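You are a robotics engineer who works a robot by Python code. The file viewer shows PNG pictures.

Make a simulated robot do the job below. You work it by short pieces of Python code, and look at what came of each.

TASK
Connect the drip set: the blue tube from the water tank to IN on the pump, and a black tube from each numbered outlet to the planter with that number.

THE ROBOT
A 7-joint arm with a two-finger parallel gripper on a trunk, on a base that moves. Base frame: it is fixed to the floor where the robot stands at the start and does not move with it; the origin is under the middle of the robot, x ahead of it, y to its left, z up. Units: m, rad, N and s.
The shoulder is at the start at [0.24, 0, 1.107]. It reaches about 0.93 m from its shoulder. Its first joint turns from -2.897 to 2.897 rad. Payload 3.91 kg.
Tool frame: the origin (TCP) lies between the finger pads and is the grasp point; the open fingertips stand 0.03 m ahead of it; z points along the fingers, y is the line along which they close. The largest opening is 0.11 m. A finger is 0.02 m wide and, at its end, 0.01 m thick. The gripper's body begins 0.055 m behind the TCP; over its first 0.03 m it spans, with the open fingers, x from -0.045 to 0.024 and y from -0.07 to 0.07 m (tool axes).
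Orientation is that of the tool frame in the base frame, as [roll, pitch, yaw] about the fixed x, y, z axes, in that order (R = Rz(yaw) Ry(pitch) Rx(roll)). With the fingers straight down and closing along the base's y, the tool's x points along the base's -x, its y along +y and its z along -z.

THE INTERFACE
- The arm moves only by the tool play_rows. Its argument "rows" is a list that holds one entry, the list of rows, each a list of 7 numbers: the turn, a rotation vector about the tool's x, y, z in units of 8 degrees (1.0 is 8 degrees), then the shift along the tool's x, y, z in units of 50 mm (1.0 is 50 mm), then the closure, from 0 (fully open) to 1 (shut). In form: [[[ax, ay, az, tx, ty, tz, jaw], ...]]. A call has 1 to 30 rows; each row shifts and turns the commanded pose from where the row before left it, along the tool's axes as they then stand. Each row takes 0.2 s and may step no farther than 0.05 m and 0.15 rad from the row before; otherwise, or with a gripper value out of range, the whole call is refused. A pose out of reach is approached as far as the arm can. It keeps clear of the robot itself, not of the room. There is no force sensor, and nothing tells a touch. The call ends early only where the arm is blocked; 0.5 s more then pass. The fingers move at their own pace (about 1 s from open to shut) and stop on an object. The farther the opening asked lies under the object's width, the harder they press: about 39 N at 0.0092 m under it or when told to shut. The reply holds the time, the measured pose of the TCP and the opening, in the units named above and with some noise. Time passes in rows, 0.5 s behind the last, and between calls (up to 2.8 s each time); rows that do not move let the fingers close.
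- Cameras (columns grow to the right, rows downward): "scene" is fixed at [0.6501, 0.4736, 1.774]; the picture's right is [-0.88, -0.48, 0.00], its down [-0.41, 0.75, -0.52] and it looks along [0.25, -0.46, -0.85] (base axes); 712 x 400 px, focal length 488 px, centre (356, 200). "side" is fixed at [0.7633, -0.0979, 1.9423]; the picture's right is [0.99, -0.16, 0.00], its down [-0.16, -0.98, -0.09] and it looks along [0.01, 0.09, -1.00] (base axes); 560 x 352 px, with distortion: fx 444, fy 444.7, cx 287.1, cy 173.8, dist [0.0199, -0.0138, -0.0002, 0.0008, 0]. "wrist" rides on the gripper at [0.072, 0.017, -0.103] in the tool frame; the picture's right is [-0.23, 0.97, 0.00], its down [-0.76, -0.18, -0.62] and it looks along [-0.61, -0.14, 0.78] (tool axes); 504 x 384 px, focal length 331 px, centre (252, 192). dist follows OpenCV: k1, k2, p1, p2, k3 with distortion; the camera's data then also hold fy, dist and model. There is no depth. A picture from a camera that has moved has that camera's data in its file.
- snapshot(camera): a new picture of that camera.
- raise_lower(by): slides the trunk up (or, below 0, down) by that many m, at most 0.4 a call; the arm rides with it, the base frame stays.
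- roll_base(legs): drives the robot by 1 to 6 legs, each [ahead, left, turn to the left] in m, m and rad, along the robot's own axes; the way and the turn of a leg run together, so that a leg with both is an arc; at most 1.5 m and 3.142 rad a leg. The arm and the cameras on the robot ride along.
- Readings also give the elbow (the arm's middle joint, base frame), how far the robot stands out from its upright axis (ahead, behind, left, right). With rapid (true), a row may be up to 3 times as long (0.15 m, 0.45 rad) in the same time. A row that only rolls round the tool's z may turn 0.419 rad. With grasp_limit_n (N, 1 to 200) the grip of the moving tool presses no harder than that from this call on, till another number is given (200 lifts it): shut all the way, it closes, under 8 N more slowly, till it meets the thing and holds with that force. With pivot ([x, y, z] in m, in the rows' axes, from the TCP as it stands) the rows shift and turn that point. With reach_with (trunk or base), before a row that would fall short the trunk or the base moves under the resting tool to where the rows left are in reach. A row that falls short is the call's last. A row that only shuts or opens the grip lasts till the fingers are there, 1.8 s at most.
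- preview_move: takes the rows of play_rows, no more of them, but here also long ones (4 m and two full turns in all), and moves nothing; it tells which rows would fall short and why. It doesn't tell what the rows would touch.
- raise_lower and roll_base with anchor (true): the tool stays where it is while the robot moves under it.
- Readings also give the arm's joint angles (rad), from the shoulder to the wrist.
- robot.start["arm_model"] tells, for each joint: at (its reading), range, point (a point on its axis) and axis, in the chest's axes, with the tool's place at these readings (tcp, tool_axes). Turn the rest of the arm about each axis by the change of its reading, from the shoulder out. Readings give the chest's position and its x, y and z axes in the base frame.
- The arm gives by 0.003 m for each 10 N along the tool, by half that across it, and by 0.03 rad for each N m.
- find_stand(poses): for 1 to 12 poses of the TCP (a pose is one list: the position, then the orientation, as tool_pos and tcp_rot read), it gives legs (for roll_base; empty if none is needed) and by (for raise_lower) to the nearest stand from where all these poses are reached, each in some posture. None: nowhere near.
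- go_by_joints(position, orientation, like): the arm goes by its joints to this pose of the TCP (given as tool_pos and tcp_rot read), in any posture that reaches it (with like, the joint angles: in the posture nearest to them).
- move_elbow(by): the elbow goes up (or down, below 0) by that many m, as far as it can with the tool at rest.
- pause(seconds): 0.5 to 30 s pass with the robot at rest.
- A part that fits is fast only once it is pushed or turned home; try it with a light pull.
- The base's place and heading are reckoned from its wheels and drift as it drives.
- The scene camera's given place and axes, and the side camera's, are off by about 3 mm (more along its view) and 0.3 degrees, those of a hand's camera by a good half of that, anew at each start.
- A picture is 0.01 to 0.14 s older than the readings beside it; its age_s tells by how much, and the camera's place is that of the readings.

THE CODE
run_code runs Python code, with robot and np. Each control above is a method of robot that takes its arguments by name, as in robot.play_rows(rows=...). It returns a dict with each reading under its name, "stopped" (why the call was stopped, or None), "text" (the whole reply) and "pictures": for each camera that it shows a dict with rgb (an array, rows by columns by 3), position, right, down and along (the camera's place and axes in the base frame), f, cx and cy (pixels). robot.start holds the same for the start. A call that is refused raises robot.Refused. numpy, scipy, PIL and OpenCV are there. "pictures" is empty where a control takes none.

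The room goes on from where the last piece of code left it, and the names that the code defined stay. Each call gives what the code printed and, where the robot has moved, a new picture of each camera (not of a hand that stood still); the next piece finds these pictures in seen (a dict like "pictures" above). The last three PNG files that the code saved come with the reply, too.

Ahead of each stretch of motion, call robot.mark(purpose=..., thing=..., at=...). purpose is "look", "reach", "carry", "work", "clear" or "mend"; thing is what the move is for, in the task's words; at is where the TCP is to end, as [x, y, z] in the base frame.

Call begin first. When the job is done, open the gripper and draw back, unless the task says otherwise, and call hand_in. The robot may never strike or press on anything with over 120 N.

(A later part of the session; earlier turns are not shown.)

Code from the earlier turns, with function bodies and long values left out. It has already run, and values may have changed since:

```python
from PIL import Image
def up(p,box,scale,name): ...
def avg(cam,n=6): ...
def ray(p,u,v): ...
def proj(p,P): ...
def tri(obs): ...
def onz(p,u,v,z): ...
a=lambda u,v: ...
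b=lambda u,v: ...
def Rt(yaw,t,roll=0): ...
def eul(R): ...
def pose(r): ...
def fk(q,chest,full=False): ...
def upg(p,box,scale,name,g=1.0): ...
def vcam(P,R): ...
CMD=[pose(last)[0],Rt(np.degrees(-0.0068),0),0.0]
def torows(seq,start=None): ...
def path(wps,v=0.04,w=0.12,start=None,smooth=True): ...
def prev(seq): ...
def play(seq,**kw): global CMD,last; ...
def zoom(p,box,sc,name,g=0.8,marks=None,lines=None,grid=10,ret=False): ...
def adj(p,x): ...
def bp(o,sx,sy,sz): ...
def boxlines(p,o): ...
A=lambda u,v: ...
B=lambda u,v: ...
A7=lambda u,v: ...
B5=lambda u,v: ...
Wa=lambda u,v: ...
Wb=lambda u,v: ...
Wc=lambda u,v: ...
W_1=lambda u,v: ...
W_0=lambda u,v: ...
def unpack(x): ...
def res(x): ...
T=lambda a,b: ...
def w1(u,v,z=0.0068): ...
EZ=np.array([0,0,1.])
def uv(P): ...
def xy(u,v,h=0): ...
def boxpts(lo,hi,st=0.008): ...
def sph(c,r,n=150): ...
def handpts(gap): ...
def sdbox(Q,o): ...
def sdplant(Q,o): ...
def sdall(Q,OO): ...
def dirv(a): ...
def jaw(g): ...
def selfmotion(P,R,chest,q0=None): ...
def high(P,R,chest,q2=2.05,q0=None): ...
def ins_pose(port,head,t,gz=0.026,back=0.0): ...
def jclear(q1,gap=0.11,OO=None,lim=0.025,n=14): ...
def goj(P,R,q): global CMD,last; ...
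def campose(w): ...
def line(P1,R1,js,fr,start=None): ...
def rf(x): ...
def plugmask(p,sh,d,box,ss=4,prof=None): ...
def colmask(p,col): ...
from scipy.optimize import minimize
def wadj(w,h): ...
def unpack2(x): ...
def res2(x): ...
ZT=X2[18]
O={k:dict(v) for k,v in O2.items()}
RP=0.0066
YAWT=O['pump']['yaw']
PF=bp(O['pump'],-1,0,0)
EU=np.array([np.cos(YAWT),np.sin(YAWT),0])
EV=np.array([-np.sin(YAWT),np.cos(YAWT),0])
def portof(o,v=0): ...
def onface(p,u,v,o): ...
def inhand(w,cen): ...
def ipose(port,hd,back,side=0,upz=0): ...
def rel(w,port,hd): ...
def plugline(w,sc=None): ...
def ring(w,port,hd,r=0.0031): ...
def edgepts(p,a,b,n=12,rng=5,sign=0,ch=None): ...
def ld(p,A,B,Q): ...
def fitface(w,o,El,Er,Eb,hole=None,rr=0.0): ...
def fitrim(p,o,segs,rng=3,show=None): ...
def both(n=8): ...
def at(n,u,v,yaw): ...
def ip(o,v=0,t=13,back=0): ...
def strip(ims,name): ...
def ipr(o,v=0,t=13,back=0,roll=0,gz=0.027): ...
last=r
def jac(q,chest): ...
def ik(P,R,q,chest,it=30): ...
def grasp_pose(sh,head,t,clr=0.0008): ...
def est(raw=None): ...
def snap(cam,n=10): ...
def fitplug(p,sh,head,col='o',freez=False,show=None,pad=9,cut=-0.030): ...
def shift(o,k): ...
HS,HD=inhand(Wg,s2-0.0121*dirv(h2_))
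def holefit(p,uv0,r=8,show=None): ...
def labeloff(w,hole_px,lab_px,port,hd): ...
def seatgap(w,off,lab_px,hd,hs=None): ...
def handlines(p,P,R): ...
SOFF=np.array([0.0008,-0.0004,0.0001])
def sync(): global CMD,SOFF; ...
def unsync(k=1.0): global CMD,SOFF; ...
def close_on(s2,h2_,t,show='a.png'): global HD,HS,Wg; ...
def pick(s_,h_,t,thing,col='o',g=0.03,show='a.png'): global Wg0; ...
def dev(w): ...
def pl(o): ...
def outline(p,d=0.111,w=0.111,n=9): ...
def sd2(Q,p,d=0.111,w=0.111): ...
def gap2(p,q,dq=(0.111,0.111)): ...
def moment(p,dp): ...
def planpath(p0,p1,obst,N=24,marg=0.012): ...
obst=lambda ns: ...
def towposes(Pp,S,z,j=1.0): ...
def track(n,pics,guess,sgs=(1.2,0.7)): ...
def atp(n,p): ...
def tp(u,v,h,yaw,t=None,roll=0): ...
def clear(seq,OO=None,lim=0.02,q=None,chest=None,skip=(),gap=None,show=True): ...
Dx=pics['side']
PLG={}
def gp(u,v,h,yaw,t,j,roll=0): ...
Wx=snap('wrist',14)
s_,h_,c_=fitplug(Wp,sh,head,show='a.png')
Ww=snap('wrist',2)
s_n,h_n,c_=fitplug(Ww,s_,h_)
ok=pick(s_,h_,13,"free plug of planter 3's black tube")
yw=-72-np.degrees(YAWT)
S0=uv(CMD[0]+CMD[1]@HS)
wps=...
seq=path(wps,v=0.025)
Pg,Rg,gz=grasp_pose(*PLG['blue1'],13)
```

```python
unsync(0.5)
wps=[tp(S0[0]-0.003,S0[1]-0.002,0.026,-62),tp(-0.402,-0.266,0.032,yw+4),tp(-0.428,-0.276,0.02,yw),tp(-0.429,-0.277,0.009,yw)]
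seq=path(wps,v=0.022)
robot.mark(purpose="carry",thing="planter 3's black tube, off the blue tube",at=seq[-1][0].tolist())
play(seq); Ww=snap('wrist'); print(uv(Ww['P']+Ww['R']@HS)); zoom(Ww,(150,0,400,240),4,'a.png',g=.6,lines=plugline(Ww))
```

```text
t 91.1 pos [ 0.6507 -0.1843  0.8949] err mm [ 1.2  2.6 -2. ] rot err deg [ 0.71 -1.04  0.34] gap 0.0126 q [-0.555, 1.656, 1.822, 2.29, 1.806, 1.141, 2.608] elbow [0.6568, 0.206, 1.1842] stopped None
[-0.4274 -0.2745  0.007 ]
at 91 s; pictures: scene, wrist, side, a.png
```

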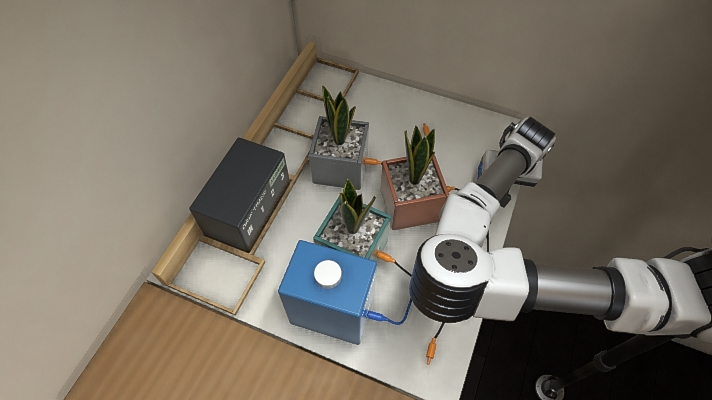

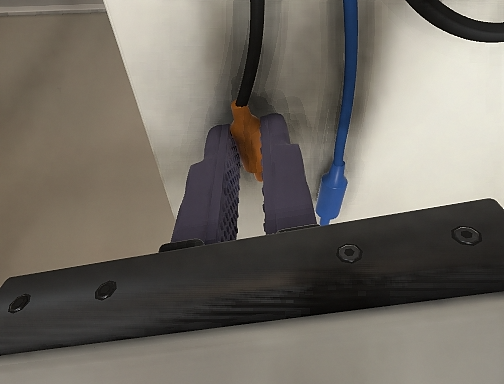

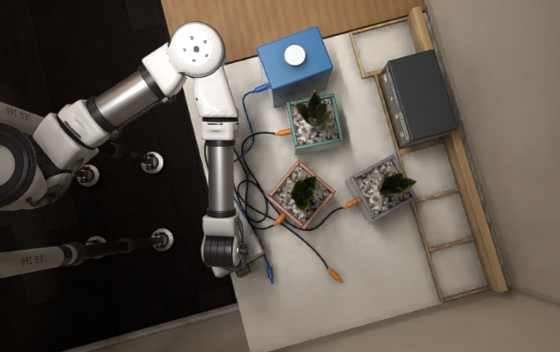

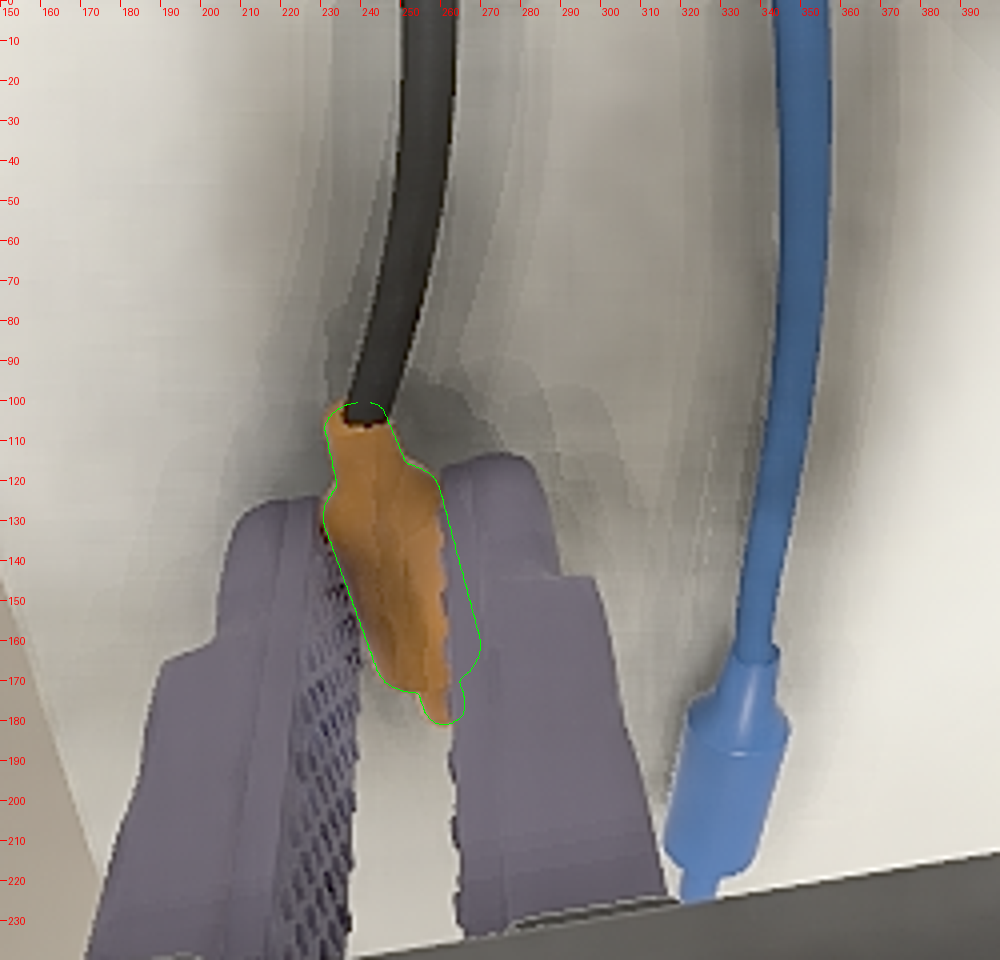

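```python
sb,hb,c_=fitplug(Ww,*PLG['blue1'],col='b',show='a.png'); print(sb,hb,c_)
PLG['B2']=(np.r_[(Ww['P']+Ww['R']@HS)[:2],ZT+RP],-72.)
P,R=CMD[0].copy(),CMD[1]
Pg,Rg,gz=grasp_pose(sb,hb,13); Ppre=Pg-0.045*Rg[:,2]; print(P,Ppre)
Pup=np.array([Ppre[0]-0.06,Ppre[1]+0.012,Ppre[2]+0.005])
Rup=Rt(-76,13)
seq=[(P,R,jaw(0.03)),(P,R,jaw(0.03))]+path([(P-0.022*R[:,2],R,jaw(0.03)),(Pup,Rup,jaw(0.03))],v=0.03,start=(P,R,jaw(.03)))
clear(seq,gap=0.03); 
robot.mark(purpose="clear",thing="free plug of planter 3's black tube",at=Pup.tolist())
play(seq)
```

```text
[ 0.7056 -0.2469  0.8648] -83.09057192613537 31.446225642711397
[ 0.6495 -0.1869  0.8969] [ 0.7017 -0.2153  0.9354]
clear mm: {'fingers-table': (7, 0)} ik 0.0 q [-0.52  1.7   1.7   2.28  1.66  1.18  2.68] max q4,q7 2.31 2.68 elbow [0.6608 0.1957 1.2067]
t 92.8 pos [ 0.6412 -0.2031  0.9332] err mm [-0.5  0.2 -7.2] rot err deg [ 1.02 -0.82  0.34] gap 0.0296 q [-0.513, 1.71, 1.724, 2.292, 1.684, 1.182, 2.653] elbow [0.6638, 0.1898, 1.2085] stopped None
at 93 s; pictures: scene, wrist, side, a.png
```

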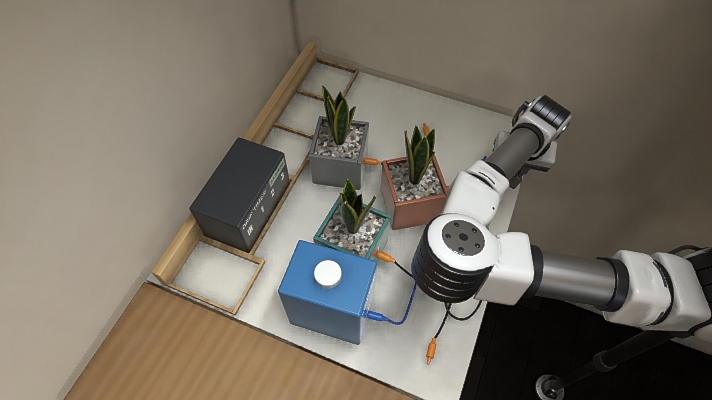

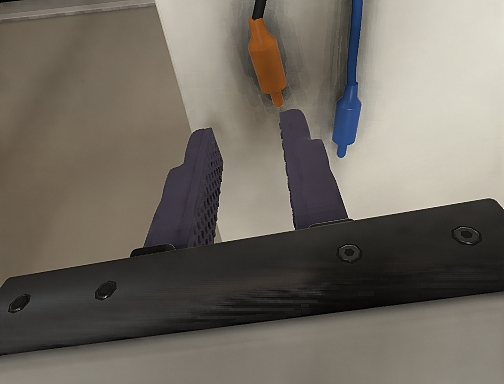

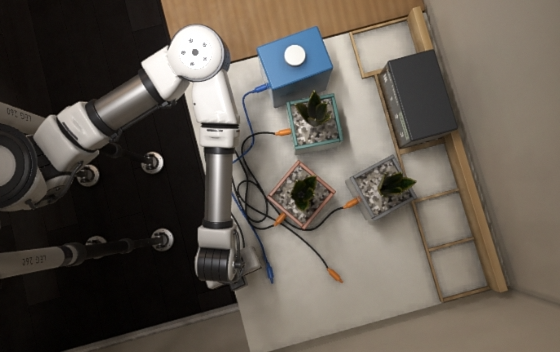

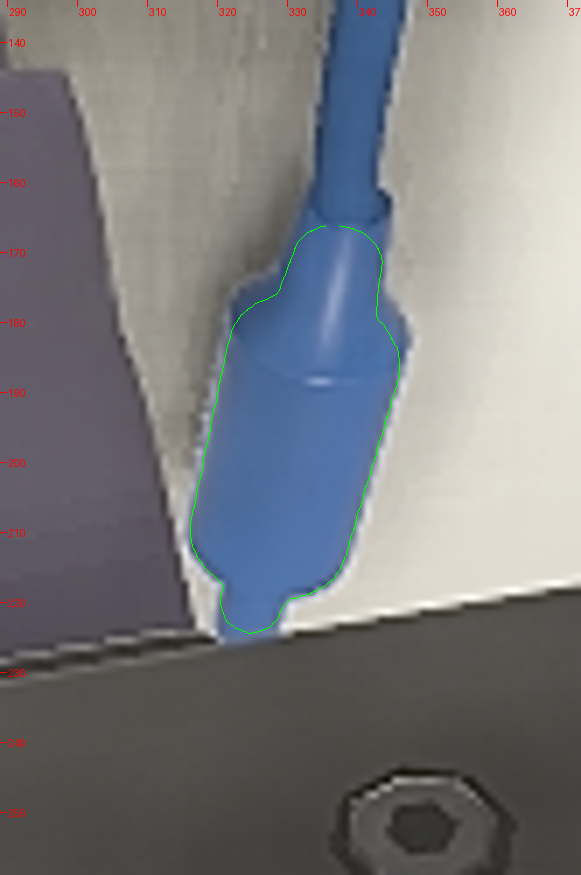

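```python
Wprev=Ww; Ww=snap('wrist')
sb2,hb2,c_=fitplug(Ww,sb,hb,col='b',show='a.png'); print(sb2,hb2,c_)
print(fitplug(Ww,sb2,hb2,col='b',freez=True)); print(fitplug(Wprev,sb,hb,col='b',freez=True))
sB,hB,c_=fitplug(Ww,*PLG['B2'],show='b.png'); print(sB,hB,c_); print(fitplug(Ww,sB,hB,freez=True))
```

```text
[ 0.7049 -0.2435  0.8648] -83.33295640387016 36.14834767233471
(array([ 0.7036, -0.2409,  0.8676]), np.float64(-83.17073773070734), np.float64(30.129830745667142))
(array([ 0.7039, -0.243 ,  0.8674]), np.float64(-83.00254750884177), np.float64(26.41077929070486))
[ 0.6582 -0.2058  0.8648] -72.21749540464 10.292434223047914
(array([ 0.6582, -0.2058,  0.8648]), np.float64(-72.18256499519195), np.float64(10.199672979273226))
at 93 s; pictures: a.png, b.png
```

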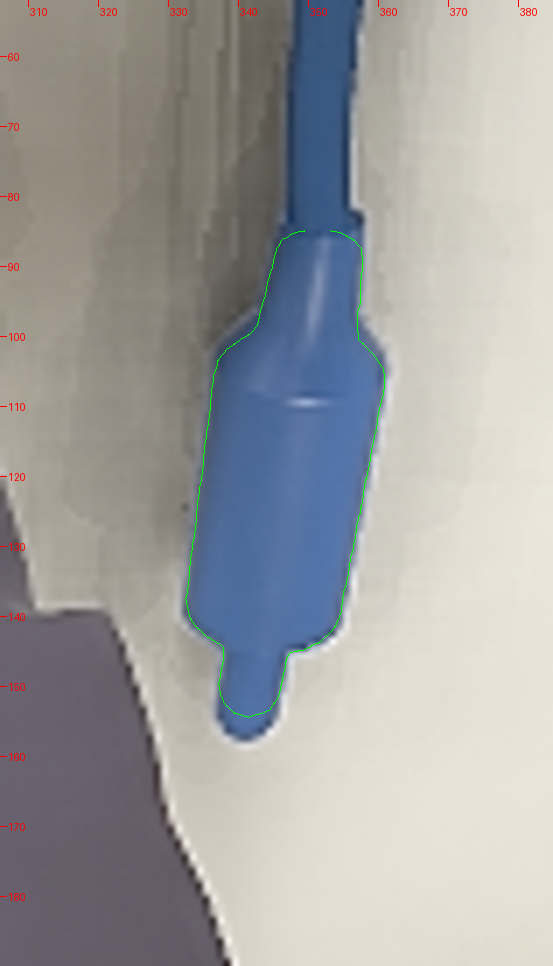

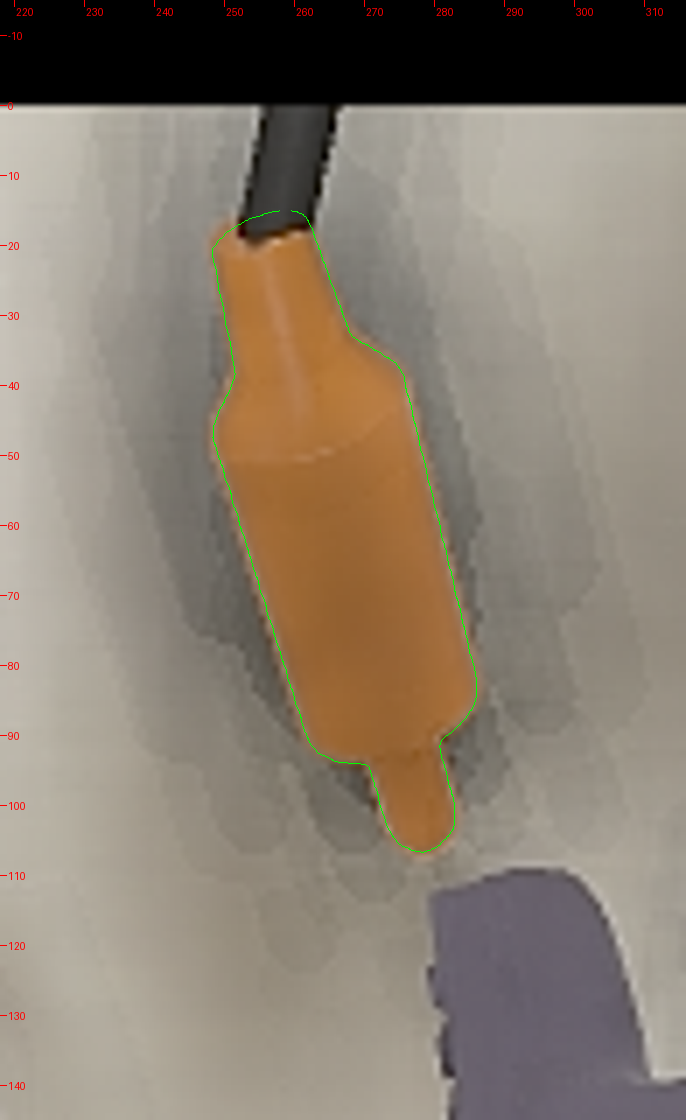

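```python
def fit5(ps,sh,head,col='b',pad=10,pitch=0):
    sh=np.array(sh,float); D=[]
    for p in ps:
        pts=proj(p,np.array([sh+k*dirv(head) for k in (0.016,-0.037)])); rad=p['f']*RP/np.linalg.norm(sh-p['position']); H,Wd=p['rgb'].shape[:2]
        box=[int(max(0,pts[:,0].min()-rad-pad)),int(max(0,pts[:,1].min()-rad-pad)),int(min(Wd,pts[:,0].max()+rad+pad)),int(min(H,pts[:,1].max()+rad+pad))]
        M=colmask(p,col)[box[1]:box[3],box[0]:box[2]]
        a_,b_=proj(p,sh-0.03*dirv(head)),proj(p,sh); U,V=np.meshgrid(np.arange(box[0],box[2])+.5,np.arange(box[1],box[3])+.5)
        D.append((p,box,M,((U-a_[0])*(b_-a_)[0]+(V-a_[1])*(b_-a_)[1]>0)))
    def st(x): pt=np.radians(pitch+x[4]*3); return sh+x[:3]*1e-3,dirv(head+2*x[3])*np.cos(pt)+EZ*np.sin(pt)
    def c(x):
        s,d=st(x); return sum((Wt*(plugmask(p,s,d,box)-M)**2).sum() for p,box,M,Wt in D)
    x=np.zeros(5)
    for sc in (2.5,1.5,.6): x=minimize(c,x,method='Nelder-Mead',options=dict(initial_simplex=np.r_[[x],x+sc*np.eye(5)],xatol=.02,fatol=.05)).x
    return st(x)[0],head+2*x[3],pitch+3*x[4],c(x)
print(fit5([Ww],sb2,hb2)); print(fit5([Wprev],sb,hb)); print(fit5([Ww,Wprev],sb2,hb2))
print(tri([(Wprev,335,188),(Ww,349.3,109.5)]))
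Sd=snap('side',8); Sc=snap('scene',8)
print(fit5([Ww,Sd],sb2,hb2,pad=4))
zoom(Sd,(200,180,320,300),8,'a.png',g=.7); zoom(Ww,(200,0,420,180),5,'b.png',g=1.0)
```

```text
(array([ 0.7049, -0.2443,  0.865 ]), np.float64(-86.65170009186656), np.float64(9.800355748455383), np.float64(3.758772027722233))
(array([ 0.7053, -0.2466,  0.8653]), np.float64(-85.62971281720243), np.float64(6.241048142109471), np.float64(7.240784973566265))
(array([ 0.7035, -0.2418,  0.8682]), np.float64(-85.25757296495489), np.float64(5.828842392370351), np.float64(34.151929397998146))
(array([ 0.6993, -0.2157,  0.8731]), [array([0.1, 0. ]), array([-0.,  0.])])
(array([ 0.7046, -0.2436,  0.8657]), np.float64(-86.40323763376537), np.float64(9.323027385166366), np.float64(14.110796962734817))
at 93 s; pictures: a.png, b.png
```

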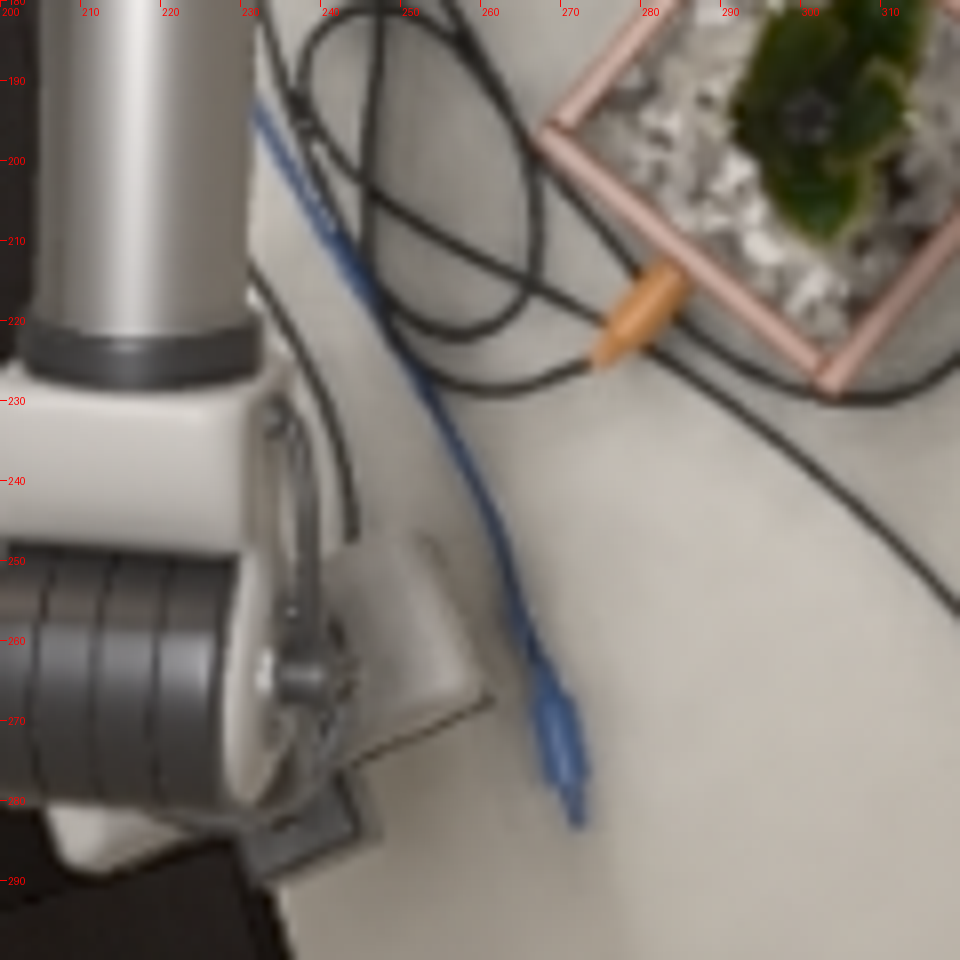

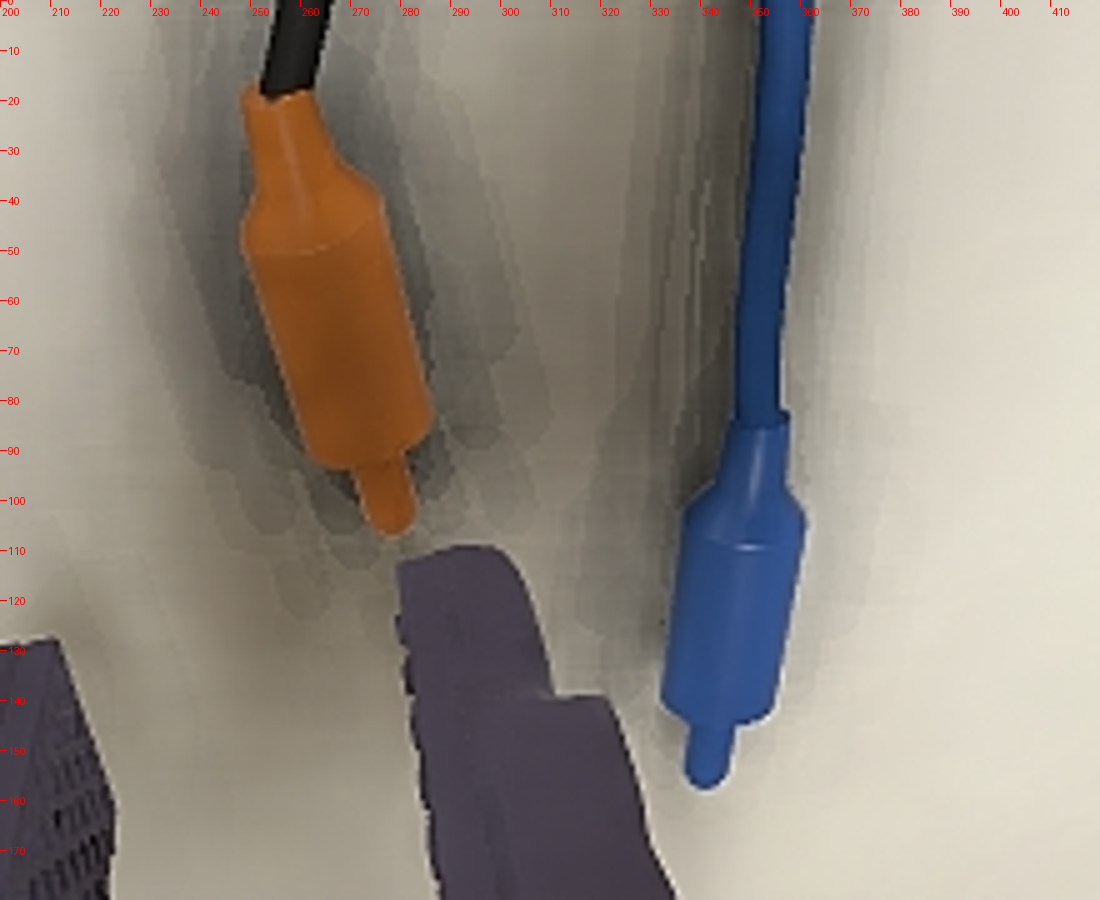

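```python
q0=np.array(last['joint angles'])
T_={'blue1':grasp_pose(sb2,-85,19)[:2],'B2':grasp_pose(sB,hB,13)[:2],'C2':grasp_pose(*PLG['C2'],10)[:2],'A2':grasp_pose(*PLG['A2'],13)[:2],
 'IN':ipr(O['pump'],.069,13,0,15),'IN20':ipr(O['pump'],.069,13,0.03,15),'o3':ipr(O['pump'],-.069,10,0,0),'o2':ipr(O['pump'],-.023,10,0,0),'o1':ipr(O['pump'],.023,10,0,0)}
for dx in (0.0,0.06):
    ch=np.array(last['chest position'])+[dx,0,0]; print('dx',dx)
    for k,(P,R) in T_.items():
        q=high(P,R,ch,1.87,q0=q0)
        print(k,end=' ')
        if q is None: print(None); continue
        clear([(P,R,1)],q=q,chest=ch,gap=0.03,lim=0.03,skip=[('fingers','table'),('fingers','pump')])
```

```text
dx 0.0
blue1 None
B2 clear mm: {} ik 0.0 q [-0.49  1.87  1.94  2.28  1.71  0.9   2.59] max q4,q7 2.28 2.59 elbow [0.6575 0.181  1.2544]
C2 clear mm: {'cam-red': (20, 0), 'forearm-redplant': (5, 0), 'elbow-redplant': (10, 0)} ik 0.0 q [-0.14  1.87  2.1   1.53  1.28  0.92  2.77] max q4,q7 1.53 2.77 elbow [0.6843 0.0666 1.251 ]
A2 clear mm: {} ik 0.0 q [-1.4   1.87  1.94  2.36  1.71  1.31  0.39] max q4,q7 2.36 0.39 elbow [0.4269 0.3842 1.2564]
IN clear mm: {'rail-pump': (11, 0), 'boss-pump': (8, 0), 'housing-pump': (29, 0), 'cam-tank': (23, 0), 'forearm-greenplant': (6, 0)} ik 0.0 q [-0.49  1.86  2.3   1.05  1.28  1.07  2.6 ] max q4,q7 1.05 2.6 elbow [0.6574 0.1883 1.2432]
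IN20 clear mm: {'boss-pump': (23, 0), 'wrist-greenplant': (8, 0), 'cam-tank': (19, 0), 'cam-greenplant': (19, 0), 'forearm-greenplant': (-7, 0)} ik 0.0 q [-0.6   1.86  2.16  1.23  1.44  1.11  2.48] max q4,q7 1.23 2.48 elbow [0.6396 0.2222 1.2466]
o3 clear mm: {'rail-pump': (14, 0), 'rail-grey': (12, 0), 'boss-pump': (13, 0), 'housing-greyplant': (23, 0), 'wrist-greyplant': (24, 0), 'fingers-grey': (14, 0), 'forearm-greenplant': (18, 0), 'elbow-greenplant': (27, 0)} ik 0.0 q [-0.29  1.87  2.39  0.94  0.87  1.01  2.66] max q4,q7 0.94 2.66 elbow [0.6777 0.1267 1.2436]
o2 clear mm: {'rail-pump': (14, 0), 'boss-pump': (13, 0), 'forearm-greenplant': (13, 0), 'elbow-greenplant': (28, 0)} ik 0.0 q [-0.38  1.87  2.36  0.97  0.9   1.01  2.71] max q4,q7 0.97 2.71 elbow [0.6693 0.1564 1.2443]
o1 clear mm: {'rail-pump': (14, 0), 'boss-pump': (13, 0), 'forearm-greenplant': (20, 0)} ik 0.0 q [-0.46  1.87  2.35  0.97  0.89  1.01  2.78] max q4,q7 0.97 2.78 elbow [0.6606 0.1801 1.2446]
dx 0.06
blue1 clear mm: {'cam-red': (28, 0), 'forearm-redplant': (16, 0)} ik 0.0 q [-0.44  1.87  1.97  2.26  1.71  0.76  2.78] max q4,q7 2.26 2.78 elbow [0.723  0.1655 1.2562]
B2 clear mm: {} ik 0.0 q [-0.45  1.88  1.94  2.43  1.83  0.93  2.36] max q4,q7 2.43 2.36 elbow [0.7214 0.169  1.2574]
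C2 clear mm: {'cam-red': (20, 0), 'forearm-redplant': (2, 0), 'elbow-redplant': (10, 0)} ik 0.0 q [-0.2   1.87  2.03  1.75  1.43  0.94  2.56] max q4,q7 1.75 2.56 elbow [0.742  0.0869 1.2536]
A2 clear mm: {} ik 0.0 q [-1.54  1.87  1.95  2.53  1.79  1.32  0.35] max q4,q7 2.53 0.35 elbow [0.437  0.3944 1.2551]
IN clear mm: {'rail-pump': (11, 0), 'boss-pump': (8, 0), 'housing-pump': (29, 0), 'cam-tank': (23, 0), 'forearm-greenplant': (16, 0)} ik 0.0 q [-0.7   1.87  2.09  1.39  1.52  1.13  2.4 ] max q4,q7 1.39 2.4 elbow [0.6809 0.2494 1.251 ]
IN20 clear mm: {'boss-pump': (23, 0), 'wrist-greenplant': (8, 0), 'cam-tank': (19, 0), 'cam-greenplant': (19, 0), 'forearm-greenplant': (0, 0)} ik 0.0 q [-0.78  1.87  2.03  1.53  1.6   1.17  2.32] max q4,q7 1.53 2.32 elbow [0.6638 0.2714 1.252 ]
o3 clear mm: {'rail-pump': (14, 0), 'rail-grey': (12, 0), 'boss-pump': (13, 0), 'housing-greyplant': (23, 0), 'wrist-greyplant': (24, 0), 'fingers-grey': (14, 0), 'forearm-greenplant': (19, 0), 'elbow-greenplant': (25, 0)} ik 0.0 q [-0.54  1.86  2.08  1.31  1.25  1.05  2.38] max q4,q7 1.31 2.38 elbow [0.7101 0.201  1.2489]
o2 clear mm: {'rail-pump': (14, 0), 'boss-pump': (13, 0), 'forearm-greenplant': (19, 0)} ik 0.0 q [-0.62  1.87  2.08  1.33  1.25  1.04  2.45] max q4,q7 1.33 2.45 elbow [0.6959 0.2267 1.2503]
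o1 clear mm: {'rail-pump': (14, 0), 'boss-pump': (13, 0)} ik 0.0 q [-0.7   1.87  2.08  1.33  1.24  1.03  2.53] max q4,q7 1.33 2.53 elbow [0.6812 0.2495 1.25  ]
at 93 s; pictures: none, as the robot has not moved
```

```python
P,R,_=est(); ch=np.array(last['chest position'])+[0.06,0,0]
clear([(P+[0.06,0,0],R,jaw(.03))],chest=ch,gap=.03,lim=0.04)
robot.mark(purpose="reach",thing="free plug of the blue tube",at=(P+[0.06,0,0]).tolist())
last=robot.move_elbow(by=0.045); print(last['joint angles'],last['elbow'],last['tool_pos'],last['stopped'])
last=robot.roll_base(legs=[[0.06,0,0]]); print(last['text'])
sync(); SOFF=SOFF*0
Ww=snap('wrist'); print(fit5([Ww],sb2+[0,0,.002],-85,pitch=8)); print(fitplug(Ww,sB,hB,show='b.png'),sB); zoom(Ww,(100,0,400,240),4,'a.png',g=.7)
```

```text
clear mm: {'forearm-redplant': (30, 0), 'elbow-redplant': (36, 0)} ik 0.0 q [-0.51  1.71  1.72  2.29  1.68  1.18  2.65] max q4,q7 2.29 2.65 elbow [0.7239 0.1901 1.2062]
[-0.496, 1.826, 1.772, 2.293, 1.63, 1.073, 2.646] [0.6586, 0.1803, 1.2419] [0.6412, -0.2031, 0.9332] None
time_s: 95.0
tool_pos: [0.7041, -0.2026, 0.9325]
tcp_rot: [3.125, 0.212, 1.819]
finger_gap: 0.0296
joint angles: [-0.496, 1.824, 1.772, 2.293, 1.632, 1.073, 2.646]
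elbow: [0.7225, 0.1786, 1.2391]
trunk travel left (down, up): [-0.674, 0.008]
robot x, y, heading: [0.1538, 0.0491, -0.007]
stands out: [0.628, 0.34, 0.34, 0.34]
chest position: [0.2964, 0.0481, 1.1585]
chest axes: [[1.0, -0.0071, -0.0007], [0.0071, 1.0, 0.0], [0.0007, 0.0, 1.0]]
sync mm [61.7  0.7 -8.4] deg [ 1.04 -0.77  0.37] cum [58.7 -0.3 -5.8]
(array([ 0.7047, -0.2426,  0.8661]), np.float64(-85.70374885786599), np.float64(9.125556873107566), np.float64(4.943013939756124))
(array([ 0.659 , -0.2049,  0.8648]), np.float64(-72.12447634134566), np.float64(16.0866713199438)) [ 0.6582 -0.2058  0.8648]
at 95 s; pictures: scene, wrist, side, b.png, a.png
```

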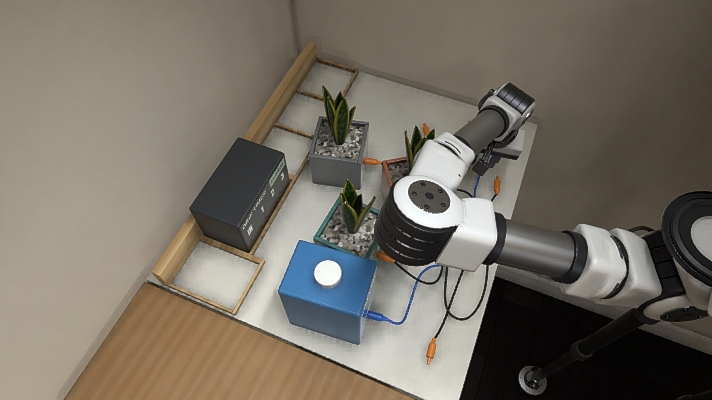

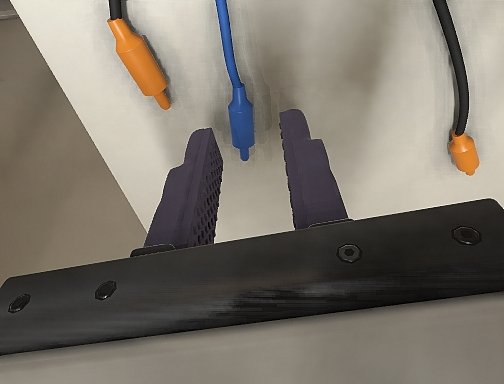

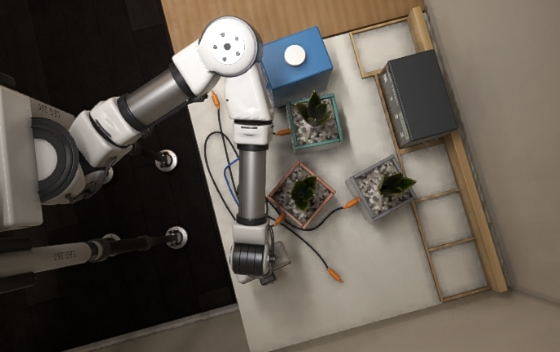

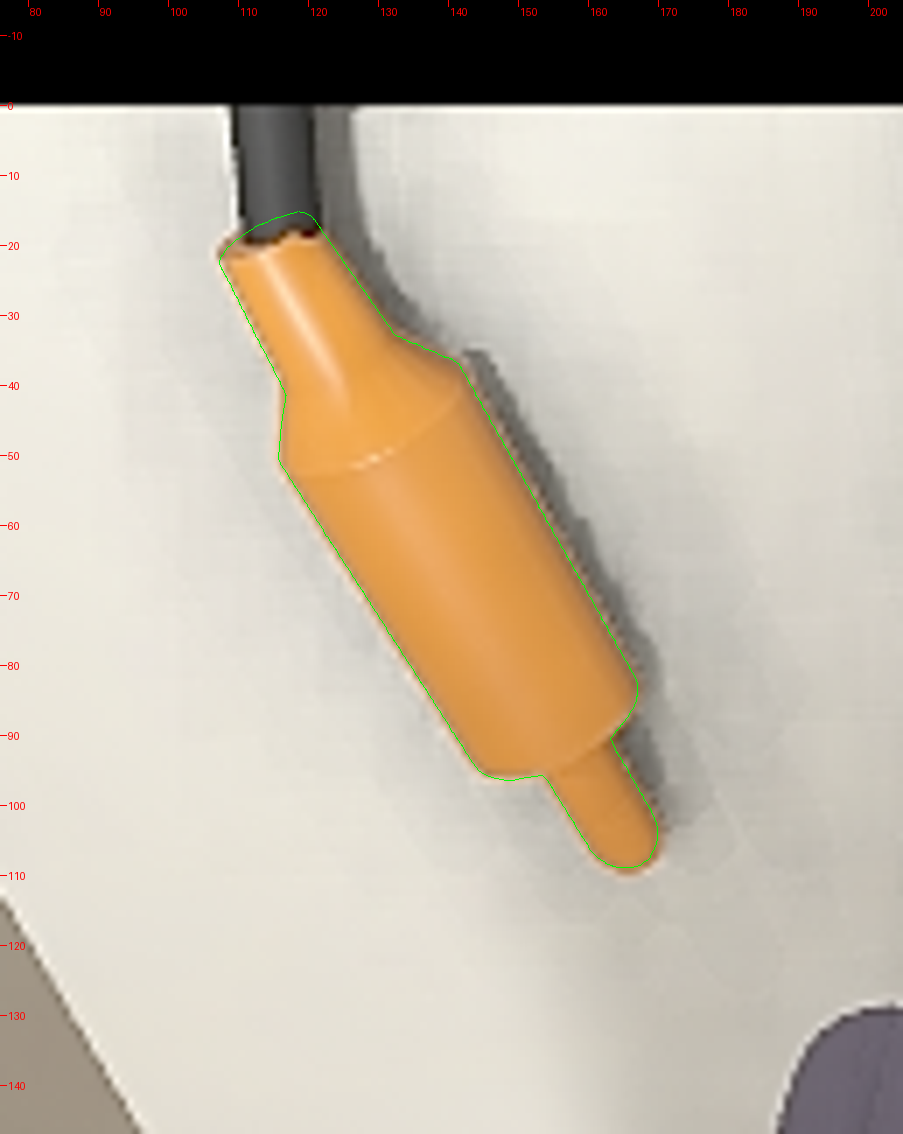

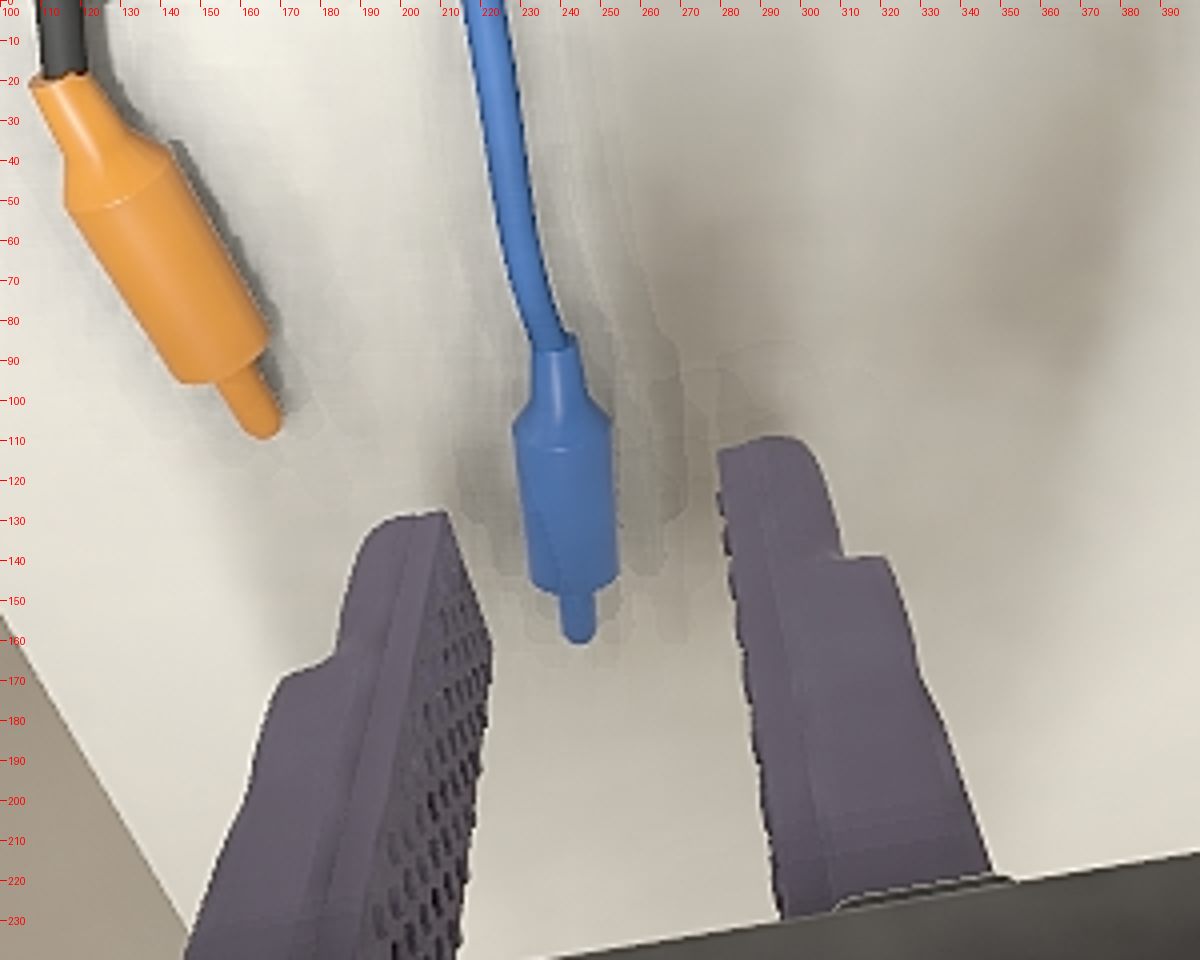

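```python
sb3=np.array([0.7047,-0.2416,0.8675]); hb3=-85.5
Pg,Rg,gz=grasp_pose(sb3,hb3,19,clr=0.0012); print(Pg,gz)
seq=path([(Pg-0.018*Rg[:,2],Rg,jaw(.03)),(Pg,Rg,jaw(.03))],v=0.016,w=0.08)
clear(seq,gap=.03,lim=0.03)
robot.mark(purpose="reach",thing="free plug of the blue tube",at=Pg.tolist())
play(seq); sync(); Wg0=snap('wrist')
r5=fit5([Wg0],sb3,hb3,pitch=9); print(r5); r6=fit5([Wg0,Ww],sb3,hb3,pitch=9); print(r6)
print('lowest',(Wg0['P']+Wg0['R']@[0.0098,0,0.0312])[2]-ZT,'shoulder in tool',Wg0['R'].T@(r6[0]-Wg0['P']))
zoom(Wg0,(150,40,380,240),5,'a.png',g=.6)
```

```text
[ 0.7027 -0.2168  0.892 ] 0.028863258931830695
clear mm: {'forearm-redplant': (12, 4), 'fingers-table': (2, 4), 'cam-red': (27, 4), 'elbow-redplant': (25, 4)} ik 0.0001 q [-0.51  1.71  1.86  2.27  1.76  0.94  2.83] max q4,q7 2.3 2.84 elbow [0.7257 0.1923 1.1987]
t 96.4 pos [ 0.704  -0.2189  0.8923] err mm [ 1.3 -2.1  0.3] rot err deg [-0.14  0.08  0.07] gap 0.0296 q [-0.511, 1.712, 1.861, 2.264, 1.751, 0.937, 2.834] elbow [0.7278, 0.1921, 1.1998] stopped None
sync mm [ 1.3 -1.8  0.3] deg [-0.12  0.06  0.01] cum [ 1.3 -1.8  0.3]
(array([ 0.704 , -0.2429,  0.866 ]), np.float64(-85.45448083892772), np.float64(8.259498665043225), np.float64(21.074506383733095))
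(array([ 0.7044, -0.2404,  0.8679]), np.float64(-85.7601077079933), np.float64(5.544879435744351), np.float64(63.32012417416693))
lowest 0.0015232700417772138 shoulder in tool [-0.0126 -0.0013  0.0303]
at 96 s; pictures: scene, wrist, side, a.png
```

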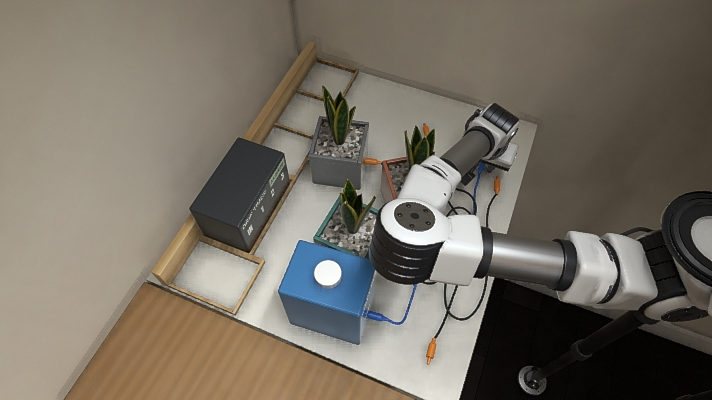

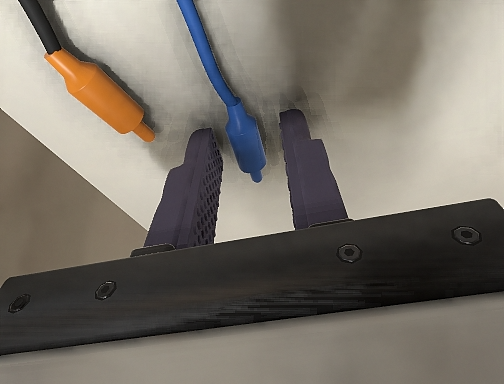

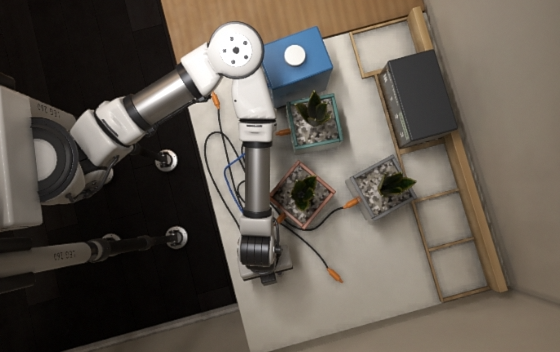

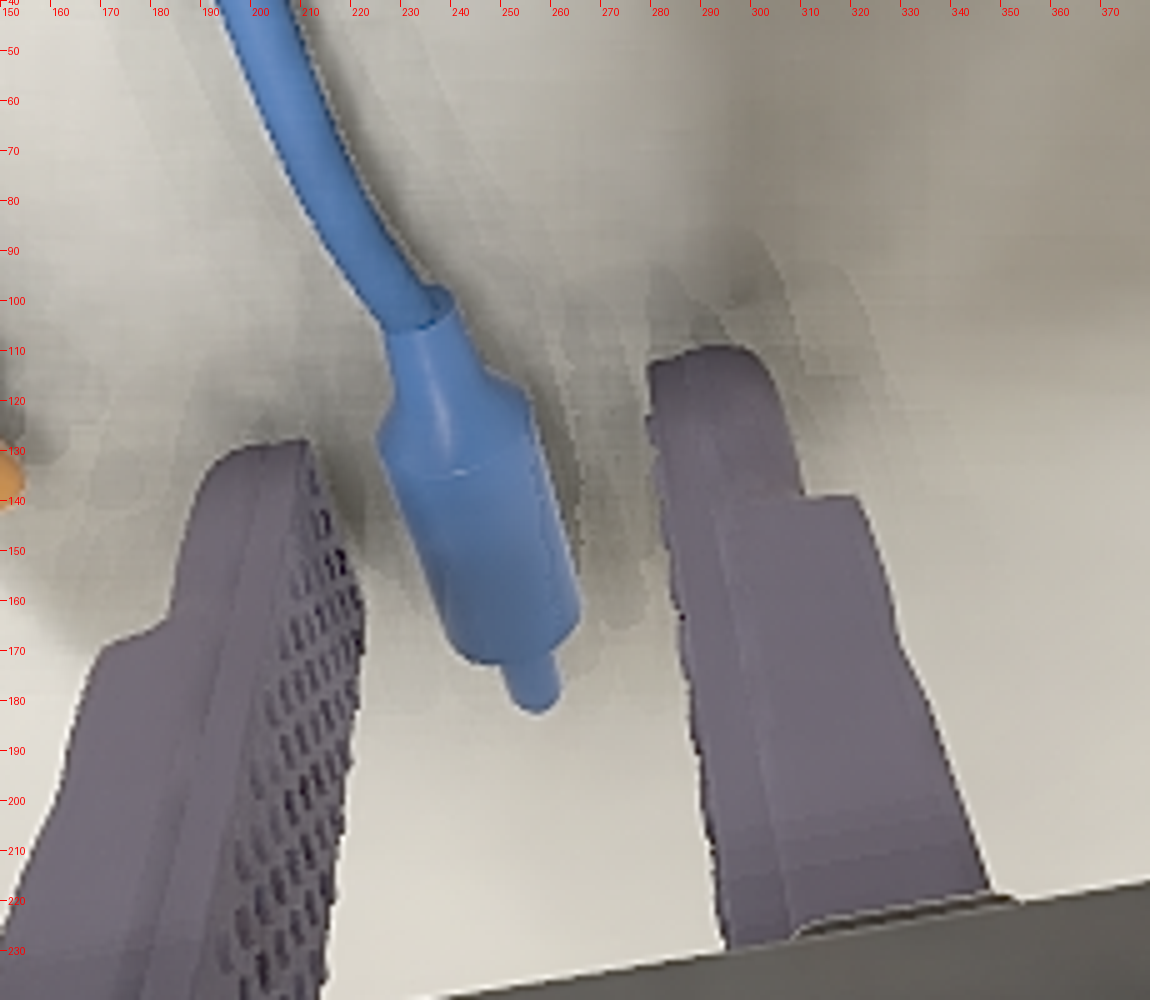

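```python
P=CMD[0]-0.002*dirv(hb3)+[0,0,-0.0008]-0.0008*CMD[1][:,1]; R=CMD[1]
play([(P,R,jaw(.03)),(P,R,1.0)]); sync(); Wg=snap('wrist')
def fithand(w,hs,ang,col='o',box=(215,85,290,200)):
    """shoulder (x,z) and tilt of the held plug in the tool frame; the part hidden by the right finger is left out"""
    M=colmask(w,col)[box[1]:box[3],box[0]:box[2]]; U,V=np.meshgrid(np.arange(box[0],box[2])+.5,np.arange(box[1],box[3])+.5)
    Wt=(U<257.5+np.clip(V-125,0,99)*0.065)&(V>108)&(U>228+np.clip(V-128,0,99)*0.28)
    def st(x): a=np.radians(ang+3*x[2]); return np.array([hs[0]+x[0]*1e-3,x[3]*3e-4,hs[2]+x[1]*1e-3]),np.array([-np.cos(a),0,np.sin(a)])
    def c(x):
        s,d=st(x); return (Wt*(plugmask(w,w['P']+w['R']@s,w['R']@d,list(box))-M)**2).sum()
    x=np.zeros(4)
    for sc in (1.5,1,.5): x=minimize(c,x,method='Nelder-Mead',options=dict(initial_simplex=np.r_[[x],x+sc*np.eye(4)],xatol=.02,fatol=.05)).x
    print('fit',st(x)[0],'tilt',ang+3*x[2],c(x)); return st(x)
HS=Wg['R'].T@(np.array([0.7042,-0.2415,0.8672])-Wg['P']); HS[1]=0; print(HS,(Wg['P']+Wg['R']@[0.0098,0,0.0312])[2]-ZT)
HS,HD=fithand(Wg,HS,11,'b')
zoom(Wg,(200,85,310,200),8,'a.png',g=0.6,lines=plugline(Wg)); Image.fromarray((255*colmask(Wg,'b')[85:200,200:310]).astype(np.uint8)).resize((880,920)).save('b.png')
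```

```text
t 97.3 pos [ 0.7022 -0.2165  0.8933] err mm [-0.9  0.1  1.7] rot err deg [-0.01 -0.11  0.1 ] gap 0.0126 q [-0.518, 1.714, 1.861, 2.271, 1.754, 0.937, 2.833] elbow [0.7266, 0.1931, 1.1999] stopped None
sync mm [-0.2  0.6  1.2] deg [ 0.03 -0.07  0.03] cum [ 1.1 -1.2  1.6]
[-0.0157  0.      0.0325] 0.001971522761814448
fit [-0.0153  0.0001  0.0324] tilt 13.726097353229038 22.778435045266264
at 97 s; pictures: scene, wrist, side, a.png, b.png
```

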